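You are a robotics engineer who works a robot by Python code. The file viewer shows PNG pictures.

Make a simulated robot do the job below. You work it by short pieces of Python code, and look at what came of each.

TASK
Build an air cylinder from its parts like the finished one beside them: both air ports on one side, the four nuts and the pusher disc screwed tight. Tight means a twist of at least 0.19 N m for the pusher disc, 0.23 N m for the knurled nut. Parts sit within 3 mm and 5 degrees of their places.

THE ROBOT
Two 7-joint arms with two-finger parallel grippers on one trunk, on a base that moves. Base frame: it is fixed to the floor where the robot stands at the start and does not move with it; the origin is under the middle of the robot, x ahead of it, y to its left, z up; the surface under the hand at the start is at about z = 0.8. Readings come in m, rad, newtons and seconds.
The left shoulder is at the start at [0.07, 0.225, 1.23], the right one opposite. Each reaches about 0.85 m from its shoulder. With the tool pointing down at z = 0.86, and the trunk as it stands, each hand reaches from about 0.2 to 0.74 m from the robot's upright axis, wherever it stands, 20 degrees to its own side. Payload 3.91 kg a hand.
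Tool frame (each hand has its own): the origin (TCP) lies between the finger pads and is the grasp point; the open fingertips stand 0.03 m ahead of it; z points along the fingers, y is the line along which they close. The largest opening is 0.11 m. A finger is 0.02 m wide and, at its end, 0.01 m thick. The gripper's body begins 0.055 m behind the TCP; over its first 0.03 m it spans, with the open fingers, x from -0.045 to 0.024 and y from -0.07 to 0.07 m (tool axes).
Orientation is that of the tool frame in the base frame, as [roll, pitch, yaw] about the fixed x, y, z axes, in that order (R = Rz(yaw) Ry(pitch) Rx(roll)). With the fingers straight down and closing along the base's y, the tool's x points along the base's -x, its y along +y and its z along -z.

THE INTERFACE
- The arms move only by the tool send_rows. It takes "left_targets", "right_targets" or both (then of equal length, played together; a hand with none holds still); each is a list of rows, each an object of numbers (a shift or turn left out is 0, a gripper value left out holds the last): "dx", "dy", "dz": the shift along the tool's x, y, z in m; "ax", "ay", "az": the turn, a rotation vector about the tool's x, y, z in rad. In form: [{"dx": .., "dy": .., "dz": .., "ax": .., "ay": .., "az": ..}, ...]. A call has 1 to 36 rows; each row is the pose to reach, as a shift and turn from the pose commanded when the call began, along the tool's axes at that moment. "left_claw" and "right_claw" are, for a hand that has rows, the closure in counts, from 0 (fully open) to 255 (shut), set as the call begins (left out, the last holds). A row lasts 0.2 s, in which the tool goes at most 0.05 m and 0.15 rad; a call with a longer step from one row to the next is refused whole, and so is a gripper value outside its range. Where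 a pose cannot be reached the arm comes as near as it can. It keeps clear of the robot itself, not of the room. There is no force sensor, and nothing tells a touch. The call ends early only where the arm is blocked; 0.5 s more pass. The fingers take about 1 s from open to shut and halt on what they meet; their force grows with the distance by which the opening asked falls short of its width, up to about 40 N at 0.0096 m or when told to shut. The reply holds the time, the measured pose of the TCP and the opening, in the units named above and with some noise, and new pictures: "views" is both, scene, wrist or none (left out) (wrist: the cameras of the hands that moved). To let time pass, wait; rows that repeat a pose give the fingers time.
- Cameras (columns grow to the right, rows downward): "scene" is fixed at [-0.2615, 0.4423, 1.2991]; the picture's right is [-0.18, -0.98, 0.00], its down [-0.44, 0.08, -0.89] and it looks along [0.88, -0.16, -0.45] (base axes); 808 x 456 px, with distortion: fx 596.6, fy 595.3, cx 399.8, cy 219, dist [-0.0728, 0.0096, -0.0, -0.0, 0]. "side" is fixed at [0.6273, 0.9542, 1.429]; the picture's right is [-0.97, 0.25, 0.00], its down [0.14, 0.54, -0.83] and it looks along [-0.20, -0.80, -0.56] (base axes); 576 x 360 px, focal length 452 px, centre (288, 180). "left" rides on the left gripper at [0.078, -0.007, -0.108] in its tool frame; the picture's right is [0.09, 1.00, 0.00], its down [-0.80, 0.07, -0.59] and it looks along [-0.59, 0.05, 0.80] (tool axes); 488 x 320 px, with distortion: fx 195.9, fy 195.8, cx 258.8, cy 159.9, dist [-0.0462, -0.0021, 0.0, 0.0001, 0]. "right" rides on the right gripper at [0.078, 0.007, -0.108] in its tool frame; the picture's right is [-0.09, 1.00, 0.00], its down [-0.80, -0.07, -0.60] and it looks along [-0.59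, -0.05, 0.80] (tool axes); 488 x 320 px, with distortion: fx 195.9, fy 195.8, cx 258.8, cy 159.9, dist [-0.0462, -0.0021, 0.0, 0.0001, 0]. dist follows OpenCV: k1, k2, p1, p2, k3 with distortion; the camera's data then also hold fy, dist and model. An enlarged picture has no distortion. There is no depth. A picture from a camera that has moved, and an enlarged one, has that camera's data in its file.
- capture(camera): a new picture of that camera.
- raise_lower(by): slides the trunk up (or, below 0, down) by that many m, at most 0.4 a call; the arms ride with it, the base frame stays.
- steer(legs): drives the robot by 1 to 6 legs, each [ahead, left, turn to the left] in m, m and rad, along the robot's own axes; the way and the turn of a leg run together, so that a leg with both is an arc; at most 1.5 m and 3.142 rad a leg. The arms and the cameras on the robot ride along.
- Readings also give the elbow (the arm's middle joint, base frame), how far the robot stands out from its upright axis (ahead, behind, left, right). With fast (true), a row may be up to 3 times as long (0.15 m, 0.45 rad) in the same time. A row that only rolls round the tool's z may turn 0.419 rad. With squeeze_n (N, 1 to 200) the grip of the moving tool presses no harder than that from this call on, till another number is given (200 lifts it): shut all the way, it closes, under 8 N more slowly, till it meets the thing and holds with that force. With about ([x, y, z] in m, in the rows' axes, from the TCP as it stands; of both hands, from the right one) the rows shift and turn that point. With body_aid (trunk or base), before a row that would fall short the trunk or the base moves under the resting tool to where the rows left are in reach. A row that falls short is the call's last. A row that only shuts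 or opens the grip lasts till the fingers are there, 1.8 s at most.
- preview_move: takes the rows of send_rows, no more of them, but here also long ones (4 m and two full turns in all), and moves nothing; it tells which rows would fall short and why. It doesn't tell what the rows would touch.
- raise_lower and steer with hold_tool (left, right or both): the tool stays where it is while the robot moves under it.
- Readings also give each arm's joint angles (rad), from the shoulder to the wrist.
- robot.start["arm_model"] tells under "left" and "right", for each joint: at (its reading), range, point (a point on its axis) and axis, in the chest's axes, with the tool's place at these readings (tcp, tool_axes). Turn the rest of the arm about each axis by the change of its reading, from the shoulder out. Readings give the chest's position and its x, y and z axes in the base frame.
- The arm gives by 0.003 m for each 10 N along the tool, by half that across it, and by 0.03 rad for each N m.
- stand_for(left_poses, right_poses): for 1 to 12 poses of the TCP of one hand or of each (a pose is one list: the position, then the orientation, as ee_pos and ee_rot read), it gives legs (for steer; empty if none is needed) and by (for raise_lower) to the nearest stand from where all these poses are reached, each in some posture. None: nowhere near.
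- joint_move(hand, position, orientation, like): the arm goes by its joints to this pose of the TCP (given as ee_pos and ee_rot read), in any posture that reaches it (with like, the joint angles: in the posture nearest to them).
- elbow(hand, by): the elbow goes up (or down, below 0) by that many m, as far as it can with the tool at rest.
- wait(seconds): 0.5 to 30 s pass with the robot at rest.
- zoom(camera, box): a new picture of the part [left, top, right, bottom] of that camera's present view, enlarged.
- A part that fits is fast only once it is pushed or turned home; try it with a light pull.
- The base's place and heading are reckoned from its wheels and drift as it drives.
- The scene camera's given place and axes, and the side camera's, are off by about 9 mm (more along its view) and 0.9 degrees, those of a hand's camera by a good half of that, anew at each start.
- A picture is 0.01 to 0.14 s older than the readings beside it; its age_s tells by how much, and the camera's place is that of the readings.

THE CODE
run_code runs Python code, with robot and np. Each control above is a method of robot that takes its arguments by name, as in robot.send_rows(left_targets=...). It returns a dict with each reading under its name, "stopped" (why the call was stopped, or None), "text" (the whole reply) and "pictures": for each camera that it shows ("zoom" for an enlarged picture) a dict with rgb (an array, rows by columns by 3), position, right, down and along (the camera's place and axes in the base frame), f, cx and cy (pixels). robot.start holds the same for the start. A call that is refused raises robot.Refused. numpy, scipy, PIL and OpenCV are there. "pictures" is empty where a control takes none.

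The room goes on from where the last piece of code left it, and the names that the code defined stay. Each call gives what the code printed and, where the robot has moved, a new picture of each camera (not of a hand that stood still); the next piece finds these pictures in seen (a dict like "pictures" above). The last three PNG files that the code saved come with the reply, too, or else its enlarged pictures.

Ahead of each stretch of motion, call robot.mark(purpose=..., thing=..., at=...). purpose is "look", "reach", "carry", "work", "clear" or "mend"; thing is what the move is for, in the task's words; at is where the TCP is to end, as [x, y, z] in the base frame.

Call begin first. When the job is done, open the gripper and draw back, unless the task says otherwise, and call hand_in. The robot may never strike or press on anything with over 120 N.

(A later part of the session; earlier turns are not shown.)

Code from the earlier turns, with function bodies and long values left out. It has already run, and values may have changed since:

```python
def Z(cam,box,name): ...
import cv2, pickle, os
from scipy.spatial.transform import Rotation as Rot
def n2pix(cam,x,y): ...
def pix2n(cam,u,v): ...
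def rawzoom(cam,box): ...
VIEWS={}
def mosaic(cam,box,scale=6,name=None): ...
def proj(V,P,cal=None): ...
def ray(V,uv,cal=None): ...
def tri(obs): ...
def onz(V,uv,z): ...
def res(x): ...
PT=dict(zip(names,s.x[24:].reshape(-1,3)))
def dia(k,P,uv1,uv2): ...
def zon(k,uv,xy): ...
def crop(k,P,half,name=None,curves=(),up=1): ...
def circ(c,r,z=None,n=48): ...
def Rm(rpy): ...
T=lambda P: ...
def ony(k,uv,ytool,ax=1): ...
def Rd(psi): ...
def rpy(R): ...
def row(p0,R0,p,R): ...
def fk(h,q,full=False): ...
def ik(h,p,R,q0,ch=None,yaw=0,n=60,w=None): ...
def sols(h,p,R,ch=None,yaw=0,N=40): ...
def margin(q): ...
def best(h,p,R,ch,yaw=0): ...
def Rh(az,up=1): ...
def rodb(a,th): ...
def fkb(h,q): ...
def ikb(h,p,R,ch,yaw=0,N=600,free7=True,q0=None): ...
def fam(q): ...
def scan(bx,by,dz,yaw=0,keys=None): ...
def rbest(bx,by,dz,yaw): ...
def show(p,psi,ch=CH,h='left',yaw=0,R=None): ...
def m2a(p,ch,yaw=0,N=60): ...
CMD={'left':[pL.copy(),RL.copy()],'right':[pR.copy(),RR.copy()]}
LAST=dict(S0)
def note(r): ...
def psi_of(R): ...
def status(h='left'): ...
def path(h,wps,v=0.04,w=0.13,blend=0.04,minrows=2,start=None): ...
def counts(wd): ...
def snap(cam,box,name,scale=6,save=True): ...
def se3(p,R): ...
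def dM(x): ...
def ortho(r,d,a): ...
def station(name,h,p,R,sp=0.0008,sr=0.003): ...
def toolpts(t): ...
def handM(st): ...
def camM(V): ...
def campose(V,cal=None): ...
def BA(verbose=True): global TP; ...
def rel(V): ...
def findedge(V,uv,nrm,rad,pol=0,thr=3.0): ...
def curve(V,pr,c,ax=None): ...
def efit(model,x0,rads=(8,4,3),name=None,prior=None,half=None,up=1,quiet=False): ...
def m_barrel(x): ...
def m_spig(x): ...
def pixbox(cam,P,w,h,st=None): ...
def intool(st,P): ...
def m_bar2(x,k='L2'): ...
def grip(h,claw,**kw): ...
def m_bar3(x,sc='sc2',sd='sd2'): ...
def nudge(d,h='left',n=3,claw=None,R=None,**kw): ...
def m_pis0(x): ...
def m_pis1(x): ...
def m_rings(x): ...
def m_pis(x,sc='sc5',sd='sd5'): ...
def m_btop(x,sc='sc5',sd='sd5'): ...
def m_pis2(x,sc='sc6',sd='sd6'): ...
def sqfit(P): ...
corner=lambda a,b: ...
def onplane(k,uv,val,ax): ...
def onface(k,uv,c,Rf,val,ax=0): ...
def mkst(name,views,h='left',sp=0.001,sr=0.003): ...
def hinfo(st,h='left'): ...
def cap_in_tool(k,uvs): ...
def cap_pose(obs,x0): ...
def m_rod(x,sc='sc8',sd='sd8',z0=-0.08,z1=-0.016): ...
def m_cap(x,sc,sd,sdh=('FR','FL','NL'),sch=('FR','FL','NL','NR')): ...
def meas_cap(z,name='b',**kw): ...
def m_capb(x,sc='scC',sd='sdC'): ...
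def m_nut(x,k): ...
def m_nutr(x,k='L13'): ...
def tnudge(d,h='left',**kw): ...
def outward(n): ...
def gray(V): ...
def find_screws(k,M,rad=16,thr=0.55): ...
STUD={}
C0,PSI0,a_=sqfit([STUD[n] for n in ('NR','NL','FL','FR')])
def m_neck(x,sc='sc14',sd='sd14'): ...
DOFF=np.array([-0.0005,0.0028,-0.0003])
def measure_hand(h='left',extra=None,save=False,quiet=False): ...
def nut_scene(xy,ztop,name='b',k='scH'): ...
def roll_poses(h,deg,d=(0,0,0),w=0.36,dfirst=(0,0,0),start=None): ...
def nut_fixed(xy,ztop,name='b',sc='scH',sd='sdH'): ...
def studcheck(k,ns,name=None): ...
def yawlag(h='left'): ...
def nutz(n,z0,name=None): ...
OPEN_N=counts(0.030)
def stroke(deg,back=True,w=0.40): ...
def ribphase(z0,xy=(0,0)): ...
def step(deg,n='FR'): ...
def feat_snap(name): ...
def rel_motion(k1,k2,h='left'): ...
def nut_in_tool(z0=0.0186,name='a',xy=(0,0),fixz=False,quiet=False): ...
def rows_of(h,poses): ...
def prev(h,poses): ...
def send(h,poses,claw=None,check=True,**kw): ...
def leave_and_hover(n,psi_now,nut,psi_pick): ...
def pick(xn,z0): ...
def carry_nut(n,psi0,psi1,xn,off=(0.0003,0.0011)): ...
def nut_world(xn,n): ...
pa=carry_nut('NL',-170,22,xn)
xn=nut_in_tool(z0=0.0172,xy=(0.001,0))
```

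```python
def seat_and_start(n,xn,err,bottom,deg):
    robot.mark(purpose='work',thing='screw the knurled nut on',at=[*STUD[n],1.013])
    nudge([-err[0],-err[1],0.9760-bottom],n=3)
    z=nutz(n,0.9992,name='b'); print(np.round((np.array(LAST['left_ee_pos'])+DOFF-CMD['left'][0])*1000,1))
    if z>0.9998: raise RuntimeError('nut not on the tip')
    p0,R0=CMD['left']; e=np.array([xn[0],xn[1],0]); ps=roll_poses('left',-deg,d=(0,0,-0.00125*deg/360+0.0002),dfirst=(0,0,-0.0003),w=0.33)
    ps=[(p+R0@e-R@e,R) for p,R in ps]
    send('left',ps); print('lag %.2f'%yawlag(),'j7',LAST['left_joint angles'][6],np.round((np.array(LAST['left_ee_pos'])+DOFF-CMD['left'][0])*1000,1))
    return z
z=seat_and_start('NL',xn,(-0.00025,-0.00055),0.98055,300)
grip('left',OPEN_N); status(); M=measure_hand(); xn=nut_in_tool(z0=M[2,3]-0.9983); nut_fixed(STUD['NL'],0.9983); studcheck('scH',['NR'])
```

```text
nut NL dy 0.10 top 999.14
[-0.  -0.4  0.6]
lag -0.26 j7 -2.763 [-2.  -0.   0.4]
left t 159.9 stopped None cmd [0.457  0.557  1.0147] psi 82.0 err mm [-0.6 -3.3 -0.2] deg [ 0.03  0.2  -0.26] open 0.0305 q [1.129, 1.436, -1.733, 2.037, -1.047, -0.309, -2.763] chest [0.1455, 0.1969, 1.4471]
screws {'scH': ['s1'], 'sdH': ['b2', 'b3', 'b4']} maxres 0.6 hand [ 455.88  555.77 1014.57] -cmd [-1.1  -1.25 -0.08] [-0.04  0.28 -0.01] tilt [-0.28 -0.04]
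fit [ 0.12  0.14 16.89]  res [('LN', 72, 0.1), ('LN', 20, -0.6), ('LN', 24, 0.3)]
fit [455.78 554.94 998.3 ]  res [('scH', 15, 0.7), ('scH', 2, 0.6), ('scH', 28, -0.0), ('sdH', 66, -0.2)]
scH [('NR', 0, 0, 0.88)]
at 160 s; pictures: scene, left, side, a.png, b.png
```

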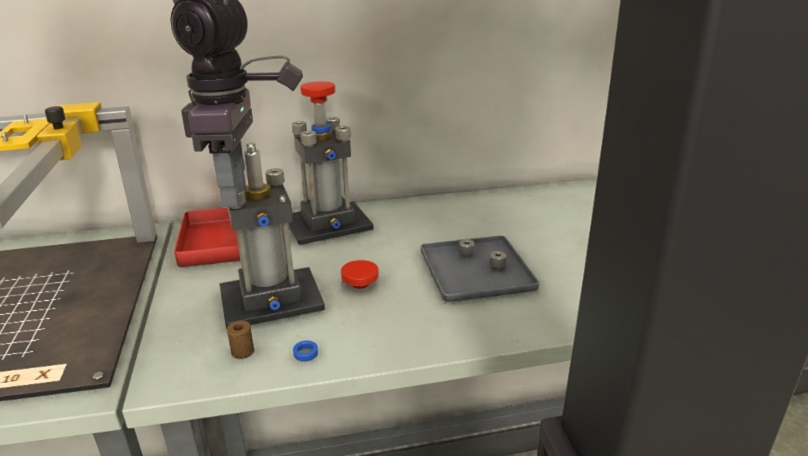

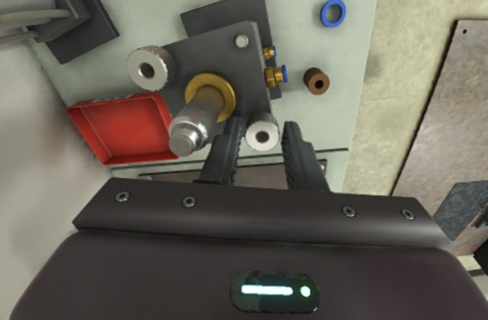

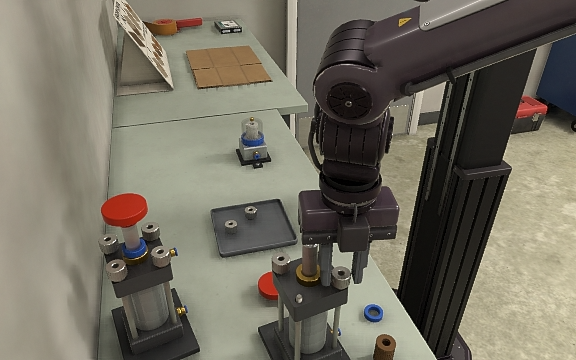

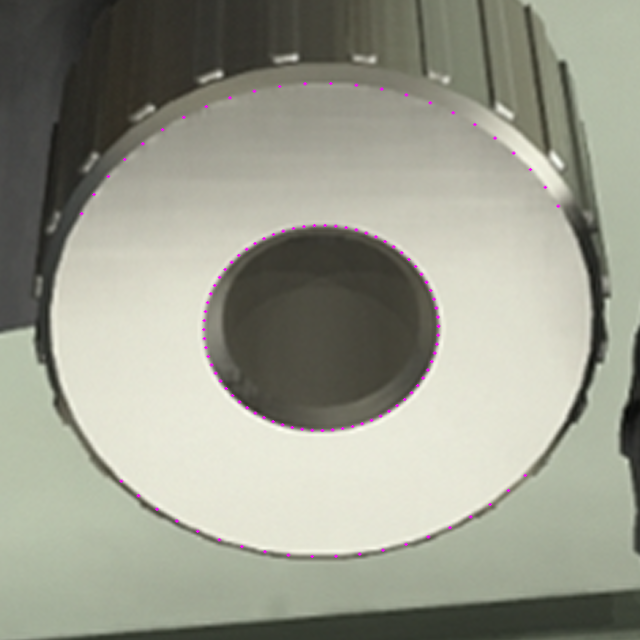

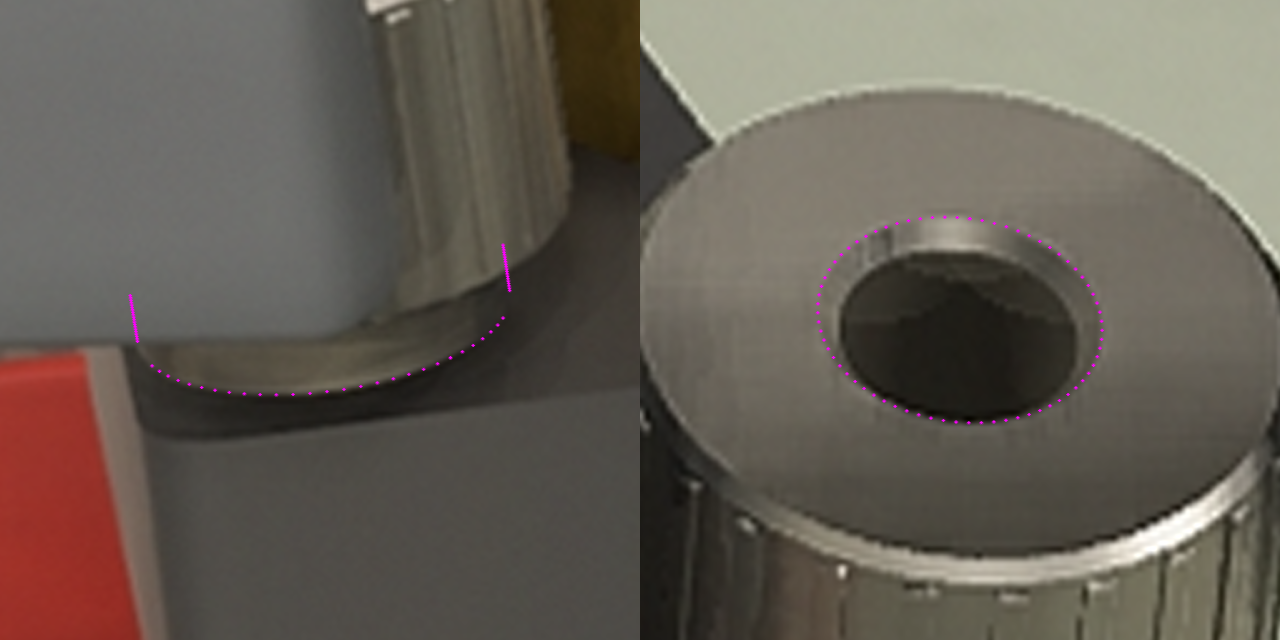

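```python
def back(deg,dz,dfirst=(0,0,0)):
    send('left',roll_poses('left',deg,d=(0,0,dz),dfirst=dfirst,w=0.40)); print('  back: open',LAST['left_opening'],'j7',LAST['left_joint angles'][6],np.round((np.array(LAST['left_ee_pos'])+DOFF-CMD['left'][0])*1000,1))
def fwd(deg,w=0.40,close=True):
    if close: grip('left',255,squeeze_n=25)
    send('left',roll_poses('left',-deg,d=(0,0,-0.00125*deg/360),w=w)); print('  fwd: lag %.2f'%yawlag(),'open',LAST['left_opening'],'t',LAST['time_s'],'j7',LAST['left_joint angles'][6],np.round((np.array(LAST['left_ee_pos'])+DOFF-CMD['left'][0])*1000,1))
def nutz_side(n,z0,name=None):
    snap('side',pixbox('side',[*STUD[n],0.99],96,60),'sdN',save=False)
    def mod(x): return [('sdN',('c',0.00519,0,-180,180),np.array([x[0],STUD[n][1],x[1]]),None)]
    x=efit(mod,[STUD[n][0],z0],rads=(5,3,2.5),name=name,quiet=True); print('nut',n,'side dx %.2f top %.2f'%((x[0]-STUD[n][0])*1000,x[1]*1000)); return x[1]
z=nutz_side('NL',0.9983)
back(322,0.0007,dfirst=(-0.0003,-0.0002,0))
for i in range(3):
    fwd(322); grip('left',OPEN_N); z1=nutz_side('NL',z-0.0011,name='b')
    if z-z1<0.0008: print('little advance'); z=z1; break
    z=z1; back(322,0.00125*322/360)
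M=measure_hand(); studcheck('scH',['NR']); nutz('NL',z,name='a')
```

```text
nut NL side dx -0.07 top 998.27
  back: open 0.0305 j7 2.855 [-1.2 -0.7 -1.3]
  fwd: lag -0.32 open 0.0237 t 168.1 j7 -2.773 [-1.5 -1.7 -0.8]
nut NL side dx -0.07 top 997.11
  back: open 0.0307 j7 2.855 [-1.3 -1.2 -1. ]
  fwd: lag -0.09 open 0.0243 t 177.4 j7 -2.758 [-0.3 -2.1 -1.2]
nut NL side dx -0.08 top 996.01
  back: open 0.03 j7 2.85 [-2.2  0.3 -1. ]
  fwd: lag -0.26 open 0.0238 t 186.4 j7 -2.765 [-1.2 -2.4 -0.7]
nut NL side dx -0.06 top 994.96
  back: open 0.0306 j7 2.845 [ 0.1 -0.4  0.6]
screws {'scH': ['s1', 's2', 's3', 's4'], 'sdH': ['b1', 'b2', 'b4']} maxres 0.6 hand [ 456.15  556.34 1015.39] -cmd [-0.53 -0.47  0.03] [-0.3   0.09 -0.16] tilt [-0.09 -0.3 ]
scH [('NR', 0, 0, 0.89)]
nut NL dy 0.04 top 994.83
at 191 s; pictures: scene, left, side, b.png, a.png
```

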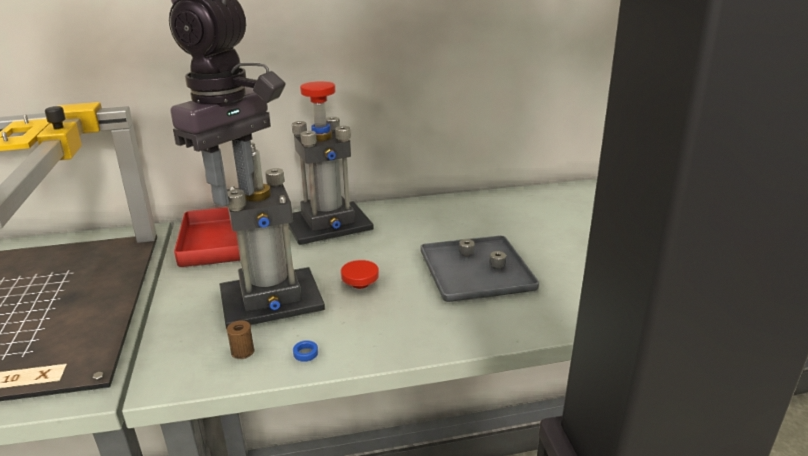

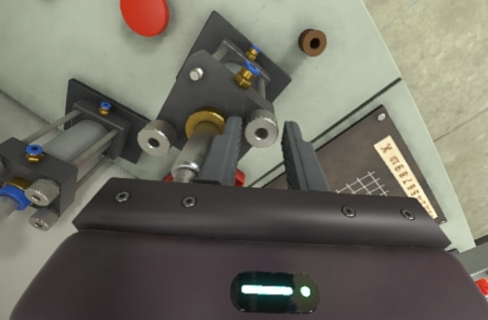

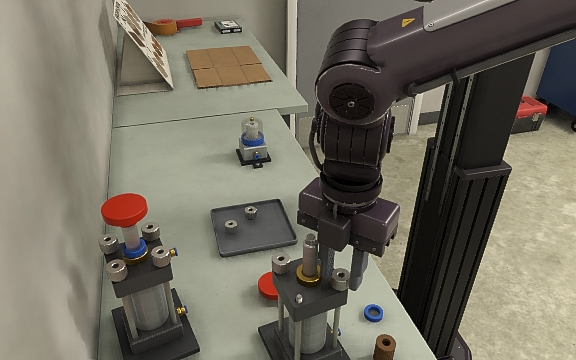

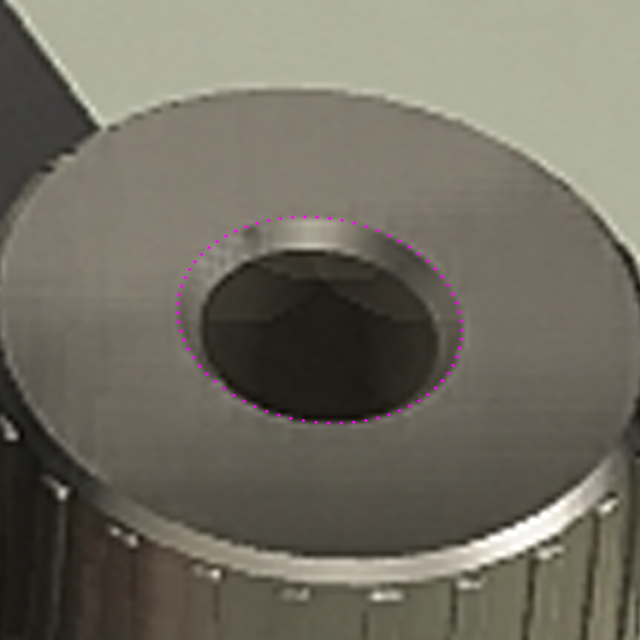

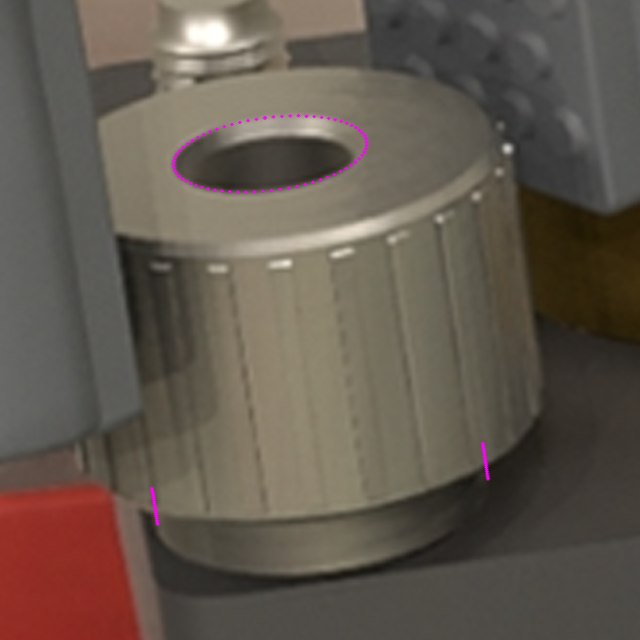

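```python
def last_stroke(deg):
    grip('left',255,squeeze_n=25)
    p0,R0=CMD['left']; a=[];t=0
    steps=[10]+[22]*20; rem=deg-70; 
    n=int(np.ceil((rem-10)/22.5)); seq=[10]+[(rem-10)/n]*n+[19,16,13,10,8,4]
    ang=np.cumsum(seq); send('left',[(p0+[0,0,-0.0011*x/360],R0@Rot.from_rotvec([0,0,np.radians(x)]).as_matrix()) for x in ang])
    print('lag %.2f'%yawlag(),'open',LAST['left_opening'],'j7',LAST['left_joint angles'][6],np.round((np.array(LAST['left_ee_pos'])+DOFF-CMD['left'][0])*1000,1))
last_stroke(324); M1=measure_hand(); print(ribphase(0.0205)); nutz_side('NL',0.9939,name='b'); studcheck('scH',['NR'])
```

```text
lag 0.19 open 0.0239 j7 -2.8 [-0.6 -1.  -0.5]
screws {'scH': ['s1', 's2', 's3'], 'sdH': ['b2', 'b3', 'b4']} maxres 0.5 hand [ 455.61  555.41 1014.  ] -cmd [-1.06 -1.41 -0.36] [-0.57  0.15  0.29] tilt [-0.15 -0.57]
fit [ 0.15  0.02 20.05]  res [('LN', 72, 0.0), ('LN', 20, -0.5), ('LN', 23, 0.3)]
[(np.float64(-0.2), np.float64(8.9)), (np.float64(-2.6), np.float64(1.5))]
nut NL side dx -0.11 top 994.39
scH [('NR', 0, 0, 0.89)]
at 196 s; pictures: scene, left, side, b.png
```

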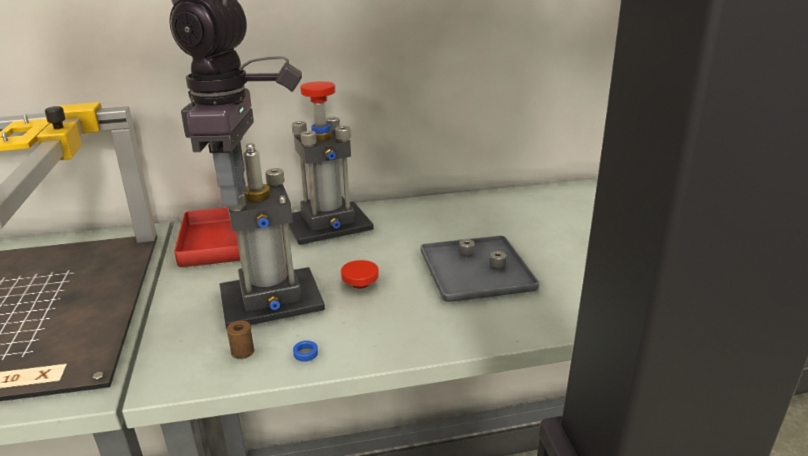

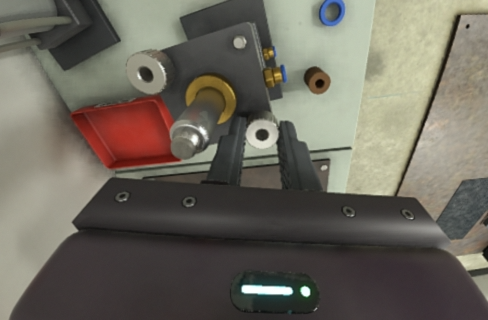

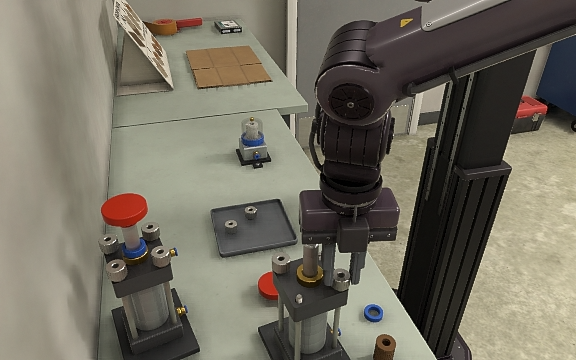

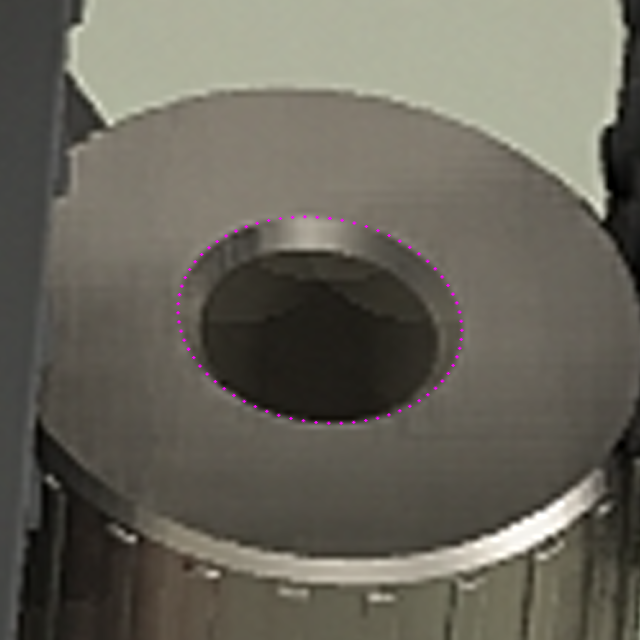

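```python
snap('scene',pixbox('scene',[*C0,0.975],110,110),'sc15'); snap('side',pixbox('side',[*C0,0.965],96,100),'sd15')
def track(k0,k1,P,half=20,rad=12):
    V0,V=VIEWS[k0],VIEWS[k1]; a=proj(V0,P); b=proj(V,P)
    if min(a)<half or min(b)<half or a[1]>V0['rgb'].shape[0]-half or b[1]>V['rgb'].shape[0]-half: return None
    T=cv2.getRectSubPix(gray(V0),(2*half+1,)*2,(float(a[0]-.5),float(a[1]-.5))); I=cv2.getRectSubPix(gray(V),(2*(half+rad)+1,)*2,(float(b[0]-.5),float(b[1]-.5)))
    m=cv2.matchTemplate(I,T,cv2.TM_CCOEFF_NORMED); j,i=np.unravel_index(m[1:-1,1:-1].argmax(),(m.shape[0]-2,)*2); j+=1;i+=1
    dx=0.5*(m[j,i-1]-m[j,i+1])/(m[j,i-1]-2*m[j,i]+m[j,i+1]); dy=0.5*(m[j-1,i]-m[j+1,i])/(m[j-1,i]-2*m[j,i]+m[j+1,i])
    s=np.linalg.norm(P-campose(V)[0])/V['f']*1000
    return round(float((i-rad+dx)*s),2),round(float((j-rad+dy)*s),2),round(float(m[j,i]),2)
Rb=Rot.from_euler('z',PSI0,degrees=True).as_matrix(); W=lambda a,b,z:np.array([*C0,0])+Rb@[a,b,z]
for nm,P in dict(port=W(-0.0565,0,0.9582),bush=W(-0.018,0,0.984),cNLbot=W(-0.04,0.036,0.9445),cNRbot=W(-0.04,-0.036,0.9445),NRstud=W(-0.03,-0.03,0.978)).items():
    print(nm,[track('sc12',k,P) for k in ('sc14','scP','sc15')])
```

```text
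port [None, None, (-0.06, -0.17, 1.0)]
bush [(0.37, -0.0, 0.99), (0.34, -1.39, 0.98), (0.53, -0.2, 0.98)]
cNLbot [None, None, (-0.05, -0.25, 0.97)]
cNRbot [None, None, (-0.03, -0.07, 0.99)]
NRstud [(0.0, 0.02, 0.96), (0.01, -0.03, 0.95), (0.03, -0.03, 0.97)]
at 196 s; pictures: sc15.png, sd15.png
```

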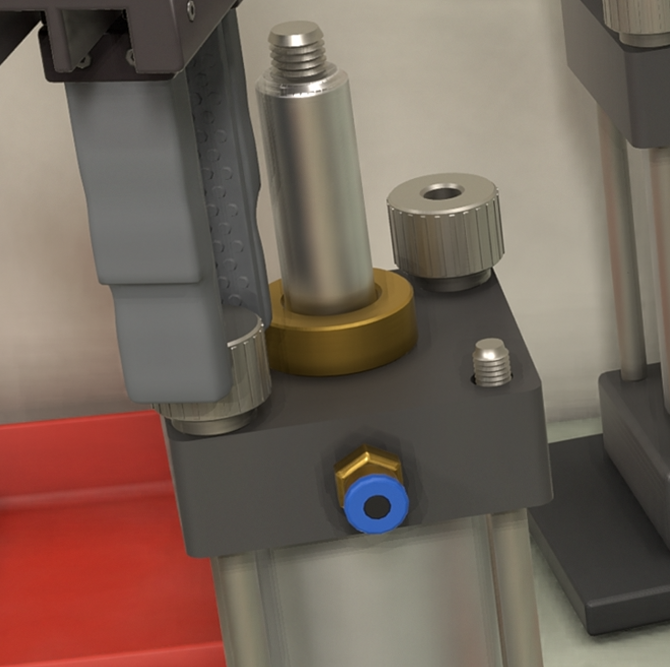

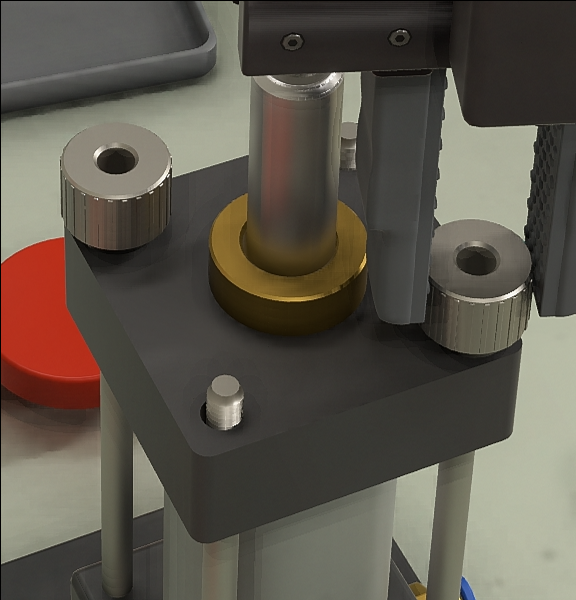

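```python
grip('left',255,squeeze_n=200); print('lag',yawlag(),LAST['left_opening'])
send('left',roll_poses('left',-9,w=0.08)); print('lag %.2f'%yawlag(),'open',LAST['left_opening'],'j7',LAST['left_joint angles'][6])
M1=measure_hand(); print(ribphase(0.0205)); nutz_side('NL',0.9943,name='b'); nutz_side('FR',0.994); nutz('FR',0.994); studcheck('scH',['NR'])
```

```text
lag 0.1906667938533086 0.0238
lag 1.00 open 0.0234 j7 -2.939
screws {'scH': ['s1', 's2', 's3', 's4'], 'sdH': ['b2', 'b3', 'b4']} maxres 0.5 hand [ 455.7   555.27 1014.01] -cmd [-0.97 -1.55 -0.36] [-0.61  0.29  1.28] tilt [-0.28 -0.61]
fit [ 0.04  0.03 20.01]  res [('LN', 72, -0.0), ('LN', 20, -0.5), ('LN', 23, 0.3)]
[(np.float64(-4.2), np.float64(8.7)), (np.float64(-6.9), np.float64(1.6))]
nut NL side dx -0.10 top 994.38
nut FR side dx -0.06 top 994.08
nut FR dy -0.08 top 993.98
scH [('NR', 0, 0, 0.89)]
at 197 s; pictures: scene, left, side, b.png
```

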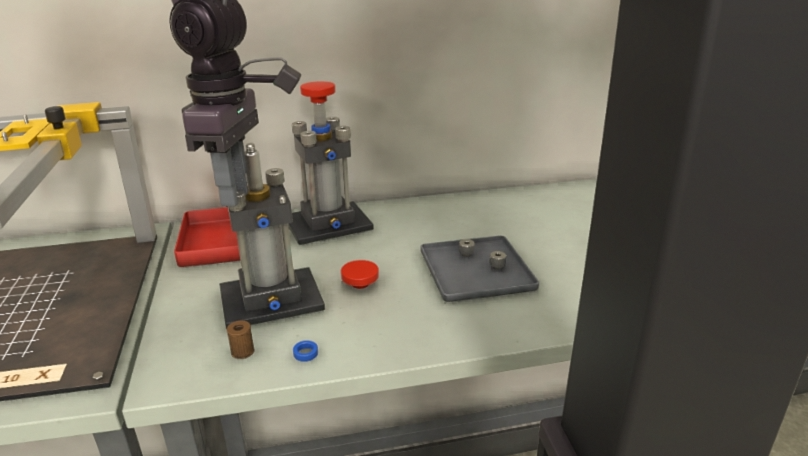

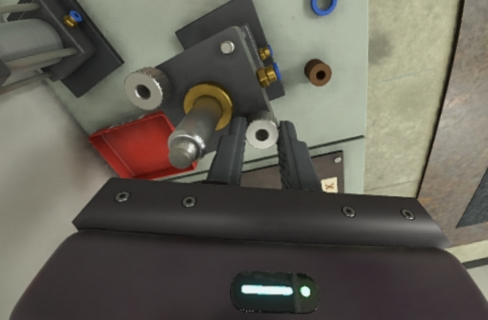

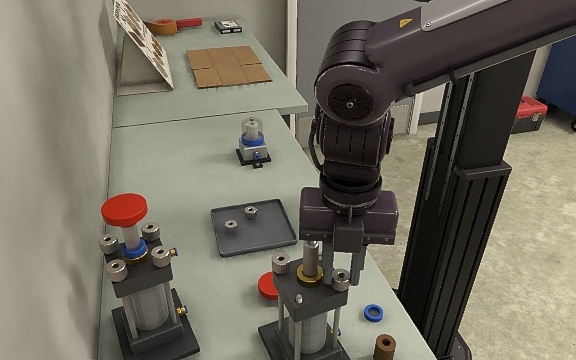

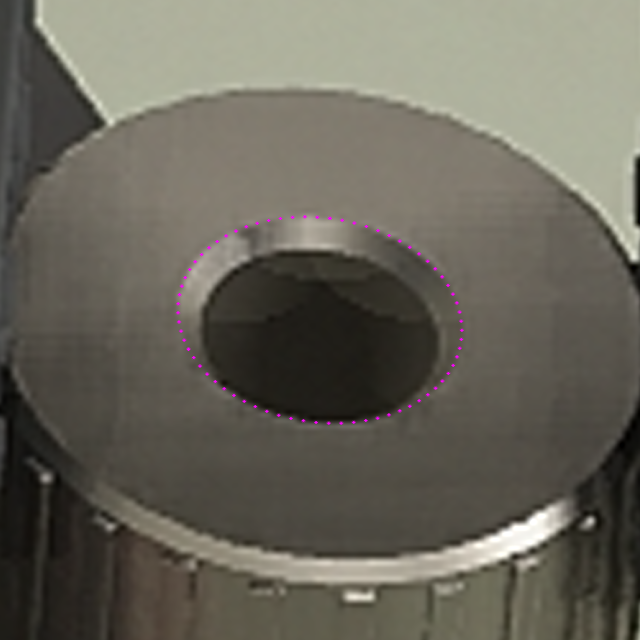

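```python
l0=yawlag(); robot.mark(purpose='clear',thing='second knurled nut',at=[*(STUD['NL']+0.03*outward('NL')),1.045])
grip('left',OPEN_N,squeeze_n=25); print('spring-back %.2f'%(l0-yawlag()),LAST['left_opening'])
robot.mark(purpose='reach',thing='third knurled nut',at=[*PT['nutB'][:2],0.846])
pa=leave_and_hover('NL',psi_of(CMD['left'][1])-360,'nutB',-165); print(len(pa))
send('left',pa); status()
z0=LAST['left_ee_pos'][2]-0.0005-PT['nutB'][2]; print(z0); xn=nut_in_tool(z0=z0)
```

```text
spring-back 1.20 0.0323
20
left t 203.6 stopped None cmd [0.518  0.1761 0.8582] psi -165.0 err mm [-2.  -3.6  1.9] deg [-0.28  0.04 -0.1 ] open 0.0302 q [0.88, 0.086, -1.723, 1.115, -1.042, -0.517, -0.37] chest [0.1467, 0.1955, 1.4428]
0.032021382485822536
fit [-0.61 -0.09 30.81]  res [('LN', 61, -0.2), ('LN', 20, 0.7), ('LN', 24, -0.0)]
at 204 s; pictures: scene, left, side, a.png
```

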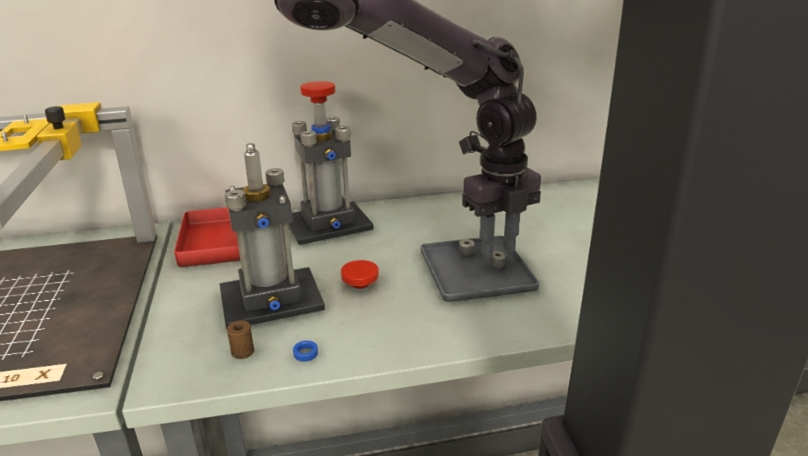

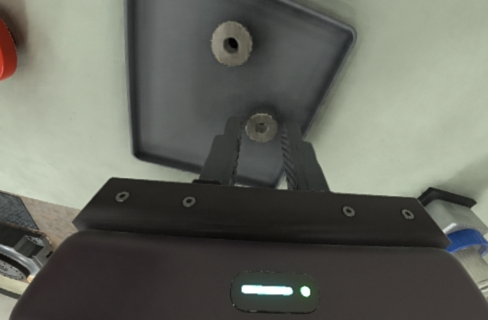

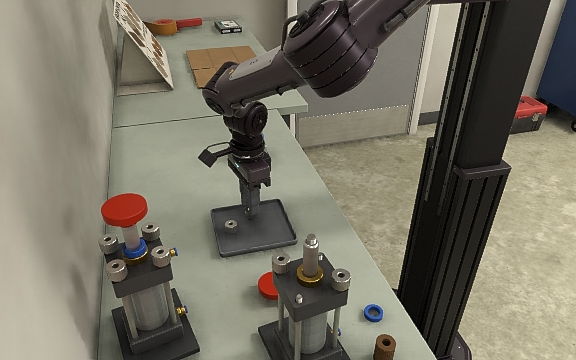

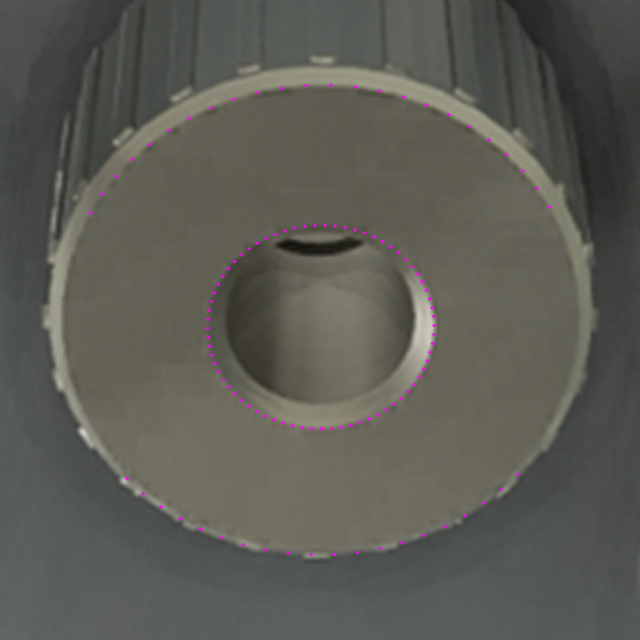

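```python
xn=pick(xn,xn[2])
robot.mark(purpose='carry',thing='third knurled nut onto its tie rod',at=[*STUD['FL'],1.017])
pa=carry_nut('FL',-165,40,xn,off=(0.0005,0.0006)); print(len(pa))
send('left',pa); status()
xn=nut_in_tool(z0=xn[2],xy=xn[:2]); b,x=nut_world(xn,'FL')
```

```text
opening 0.0238
fit [ 0.58 -0.03 18.46]  res [('LN', 63, -0.2), ('LN', 20, 0.4), ('LN', 24, 0.0)]
33
left t 212.9 stopped None cmd [0.5159 0.5663 1.0248] psi 40.0 err mm [ 1.1 -2.3 -1.8] deg [-0.45  0.22 -0.09] open 0.0237 q [1.068, 1.328, -1.527, 1.868, -1.169, -0.232, 2.754] chest [0.1461, 0.1979, 1.4441]
fit [ 0.2   0.01 19.13]  res [('LN', 70, 0.0), ('LN', 20, -0.5), ('LN', 19, 0.1)]
screws {'scH': ['s1', 's2', 's3', 's4'], 'sdH': ['b1', 'b2']} maxres 0.5 hand [ 515.41  565.37 1024.3 ] -cmd [-0.49 -0.96 -0.46] [-0.56  0.27 -0.05] tilt [-0.27 -0.56]
nut bottom via hand [515.05 564.85 983.17] - stud [ 0.09 -0.49]
fit [514.81 564.61 983.46]  res [('scH', 15, 0.3), ('scH', 13, -0.8), ('scH', 70, -0.2), ('sdH', 20, -0.1), ('sdH', 0, None), ('sdH', 17, 0.6)]
direct - stud [-0.16 -0.73]
at 213 s; pictures: scene, left, side, a.png, b.png
```

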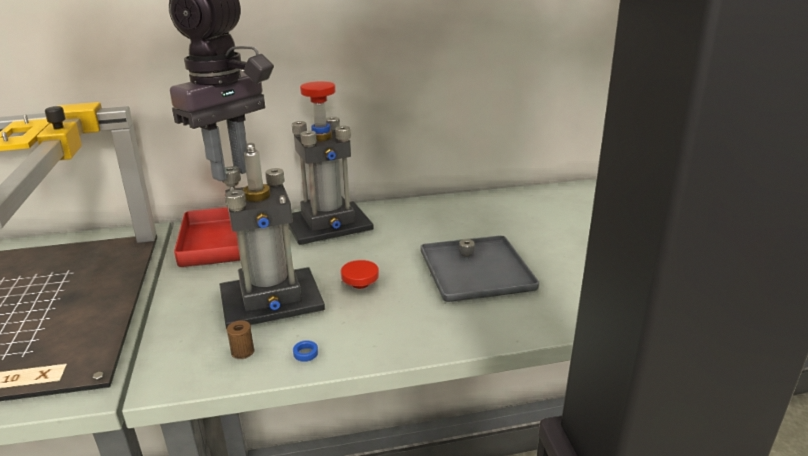

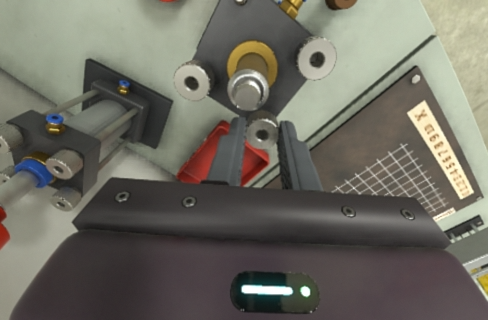

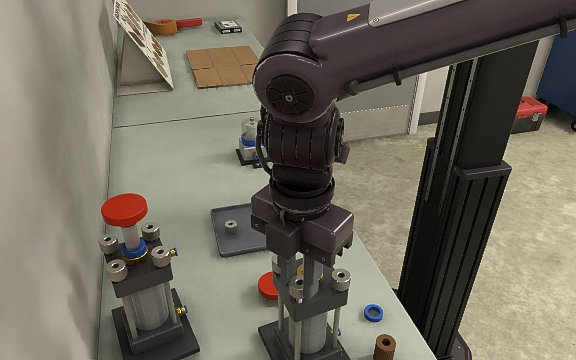

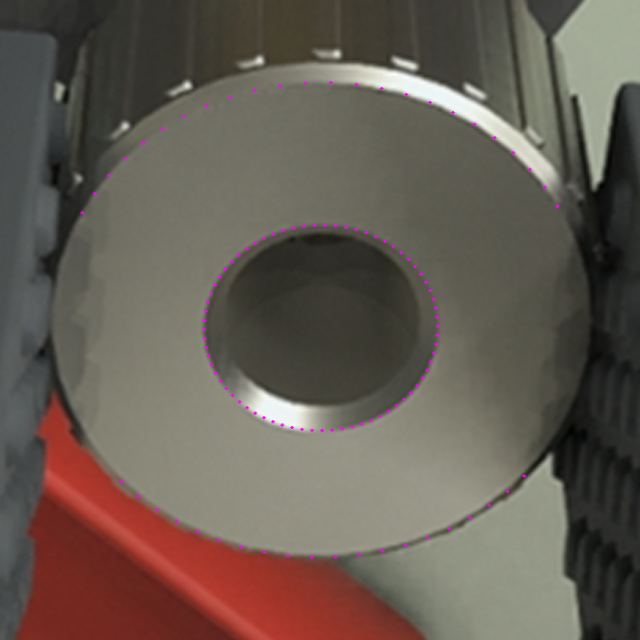

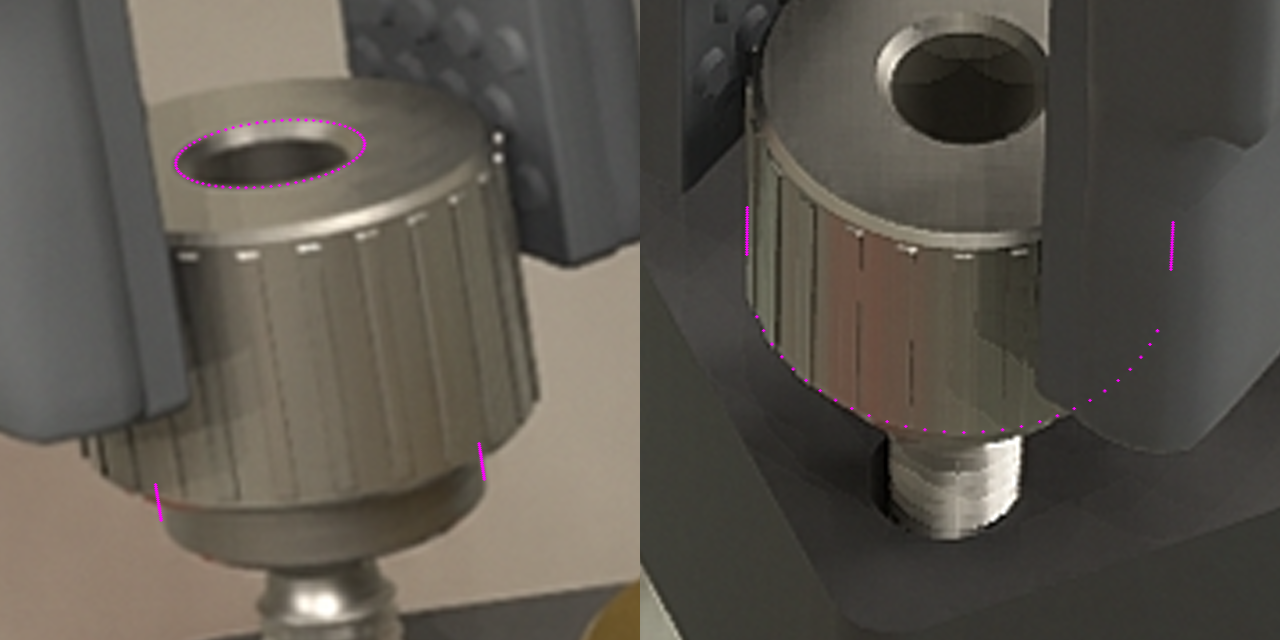

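```python
z=seat_and_start('FL',np.array([0.0004,0,0.019]),(0.0,-0.0006),0.9833,322)
grip('left',OPEN_N); status(); M=measure_hand(); xn=nut_in_tool(z0=M[2,3]-0.9982); z=nutz_side('FL',0.9982,name='b'); print('hand-stud',(M[:2,3]-STUD['FL'])*1000)
```

```text
nut FL dy -0.03 top 999.26
[-1.5 -1.1 -0.1]
lag -0.27 j7 -2.845 [-1.2 -1.6 -0.1]
left t 219.2 stopped None cmd [0.5157 0.5671 1.0162] psi 78.0 err mm [ 0.1 -3.4  0.1] deg [-0.43  0.18 -0.04] open 0.0303 q [1.33, 1.306, -1.869, 1.857, -1.068, -0.201, -2.845] chest [0.145, 0.1989, 1.4467]
screws {'scH': ['s1', 's2', 's3'], 'sdH': ['b2', 'b3', 'b4']} maxres 0.9 hand [ 514.79  565.35 1016.09] -cmd [-0.88 -1.72 -0.15] [-0.65  0.22  0.05] tilt [-0.22 -0.65]
fit [-0.    0.17 18.32]  res [('LN', 72, -0.1), ('LN', 20, -0.5), ('LN', 24, 0.3)]
nut FL side dx -0.08 top 998.22
hand-stud [-0.1746  0.0128]
at 219 s; pictures: scene, left, side, a.png, b.png
```

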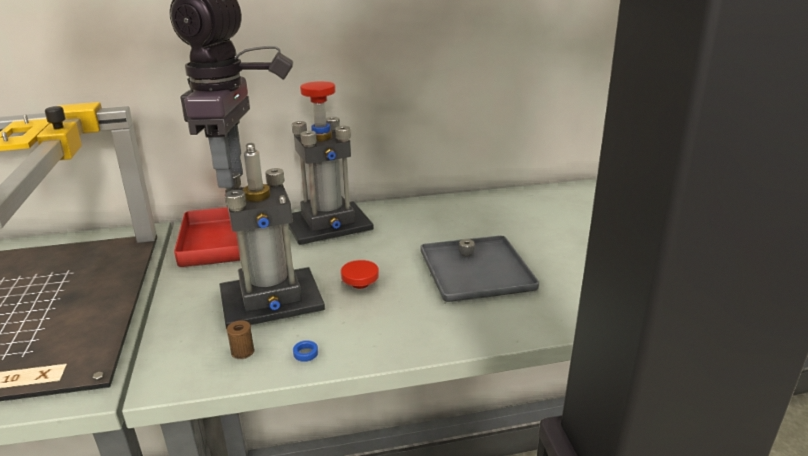

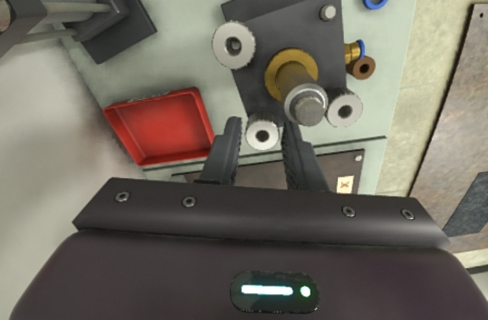

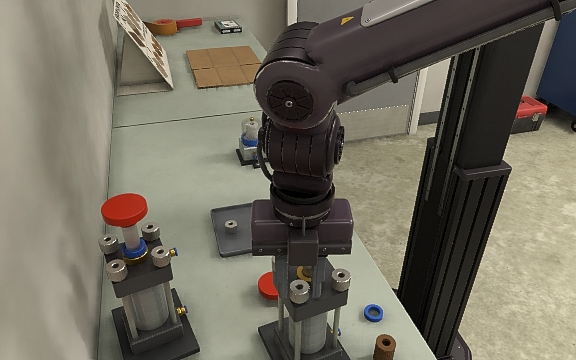

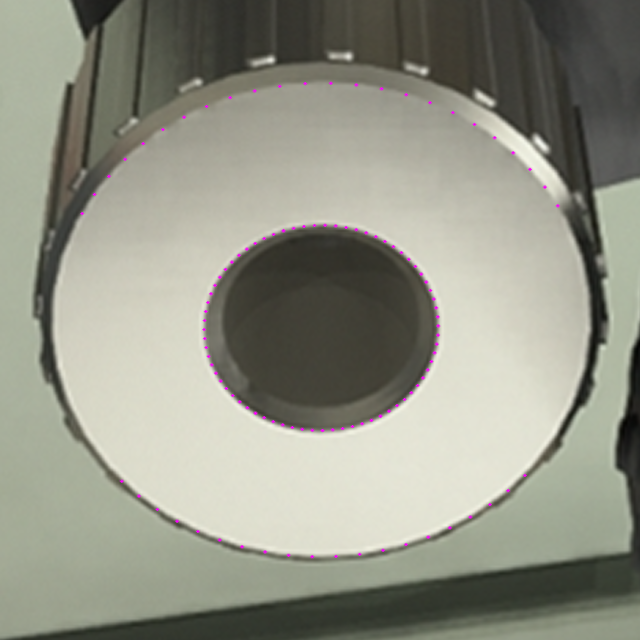

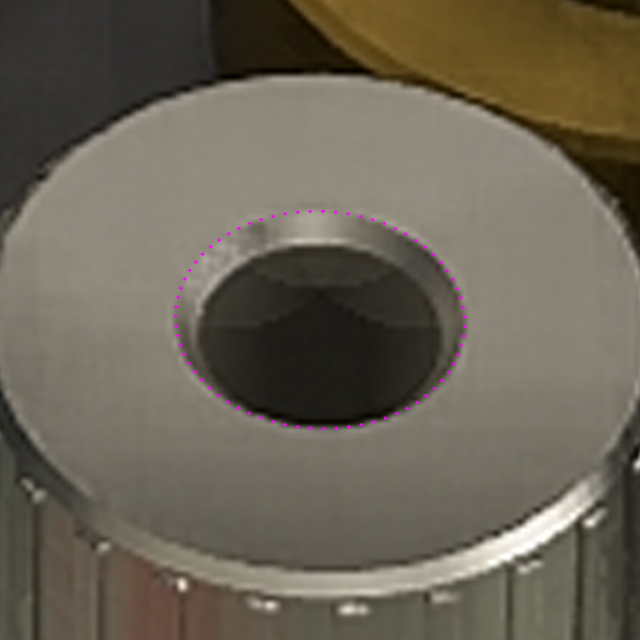

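```python
def rundown(n,z,dz0,bias,deg=322,lastback=240):
    back(deg,dz0,dfirst=(*bias,0))
    for i in range(3):
        fwd(deg); grip('left',OPEN_N); z1=nutz_side(n,z-0.0011,name='b') if n!='NR' else nutz(n,z-0.0011,name='b')
        if z-z1<0.0008: print('little advance'); return z1
        z=z1; back(deg if i<2 else lastback,0.00125*deg/360 if i<2 else 0.0005)
    return z
z=rundown('FL',z,-0.0007,(0.0003,0.0004))
M=measure_hand(); print('hand-stud',(M[:2,3]-STUD['FL'])*1000); studcheck('scH',['NR'])
```

```text
back: open 0.0303 j7 2.742 [-0.4 -1.7 -0.5]
  fwd: lag -0.04 open 0.0239 t 227.1 j7 -2.841 [-1.2 -0.7 -0.1]
nut FL side dx -0.08 top 997.10
  back: open 0.0305 j7 2.745 [-2.  -2.  -1.4]
  fwd: lag 0.07 open 0.0241 t 236.6 j7 -2.847 [-0.6 -1.2 -0.9]
nut FL side dx -0.08 top 995.96
  back: open 0.03 j7 2.731 [-0.8 -1.2 -2.2]
  fwd: lag -0.16 open 0.0236 t 245.2 j7 -2.85 [-1.5 -1.3 -1.6]
nut FL side dx -0.08 top 994.85
  back: open 0.0306 j7 1.304 [-1.3 -0.5 -1. ]
screws {'scH': ['s1', 's2', 's3', 's4'], 'sdH': ['s1']} maxres 0.2 hand [ 515.17  566.86 1014.04] -cmd [-0.8  -0.61 -0.88] [-0.39 -0.11 -0.01] tilt [ 0.11 -0.39]
hand-stud [0.2014 1.5244]
scH [('NR', 0, 0, 0.96)]
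at 249 s; pictures: scene, left, side, b.png
```

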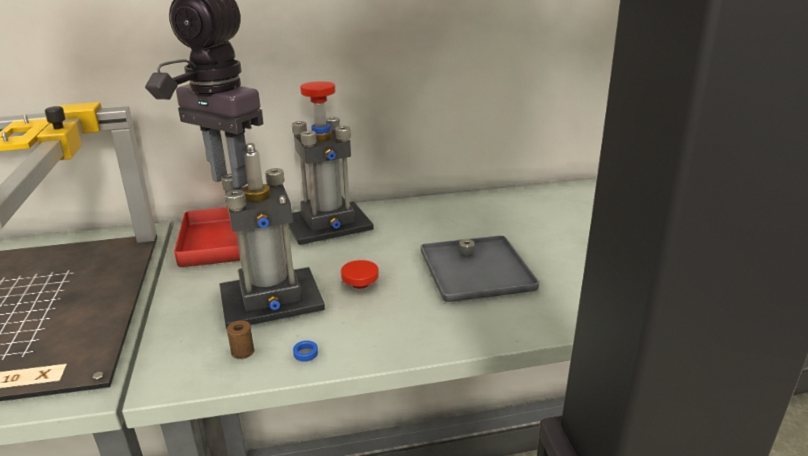

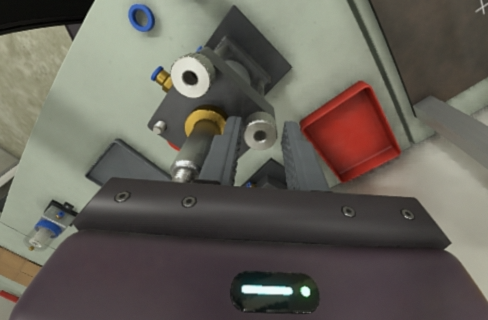

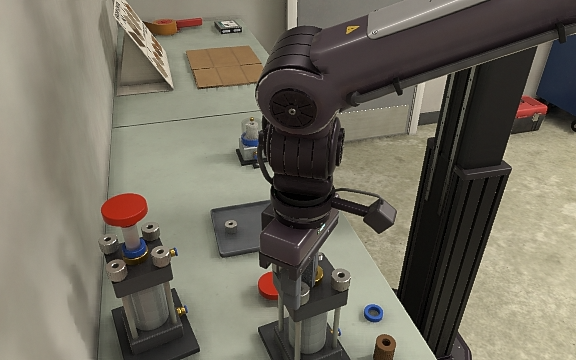

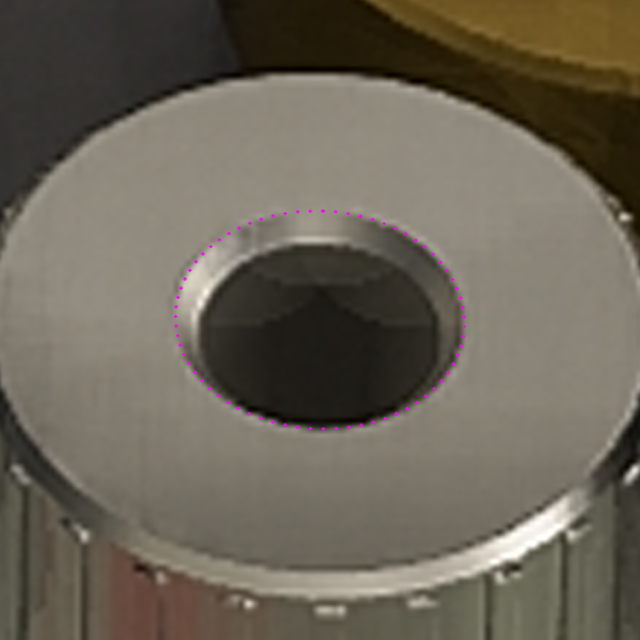

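```python
def finish(bulk,shift=(0,0,0),lim=0.65):
    p0,R0=CMD['left']; send('left',[(p0+np.array(shift),R0)],claw=255,squeeze_n=200,check=False)
    if LAST['left_opening']>0.0245: grip('left',255)
    send('left',roll_poses('left',-bulk,d=(0,0,-0.0003),w=0.36)); print('bulk lag %.2f'%yawlag(),LAST['left_opening'],LAST['left_joint angles'][6])
    tot=bulk
    while yawlag()<lim and LAST['left_joint angles'][6]>-2.75:
        a=14 if yawlag()<0.25 else 7
        send('left',roll_poses('left',-a,w=0.15)); tot+=a; print(tot,'lag %.2f'%yawlag(),LAST['left_opening'],LAST['left_joint angles'][6])
finish(165,(-0.0001,-0.0009,0))
M1=measure_hand(); print(ribphase(0.0198)); nutz_side('FL',0.9942,name='b'); nutz_side('NL',0.9943); nutz('FR',0.994); studcheck('scH',['NR'])
```

```text
bulk lag -0.04 0.0234 -1.548
179 lag 0.32 0.0234 -1.785
186 lag 0.33 0.0234 -1.908
193 lag 0.17 0.0234 -2.033
207 lag 0.30 0.0234 -2.264
214 lag 0.25 0.0234 -2.388
221 lag 0.38 0.0234 -2.506
228 lag 0.62 0.0234 -2.625
235 lag 0.06 0.0234 -2.756
screws {'scH': [], 'sdH': ['b2', 'b3', 'b4']} maxres 0.3 hand [ 514.79  565.74 1013.81] -cmd [-1.08 -0.83 -0.81] [-0.21  0.19  0.08] tilt [-0.19 -0.21]
fit [-0.59  0.04 20.04]  res [('LN', 72, 0.0), ('LN', 20, -0.5), ('LN', 23, 0.3)]
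[(np.float64(0.3), np.float64(11.1)), (np.float64(-0.3), np.float64(0.5))]
nut FL side dx -0.07 top 994.15
nut NL side dx -0.10 top 994.35
nut FR dy -0.03 top 993.98
scH [('NR', 0, 0, 0.96)]
at 258 s; pictures: scene, left, side, b.png
```

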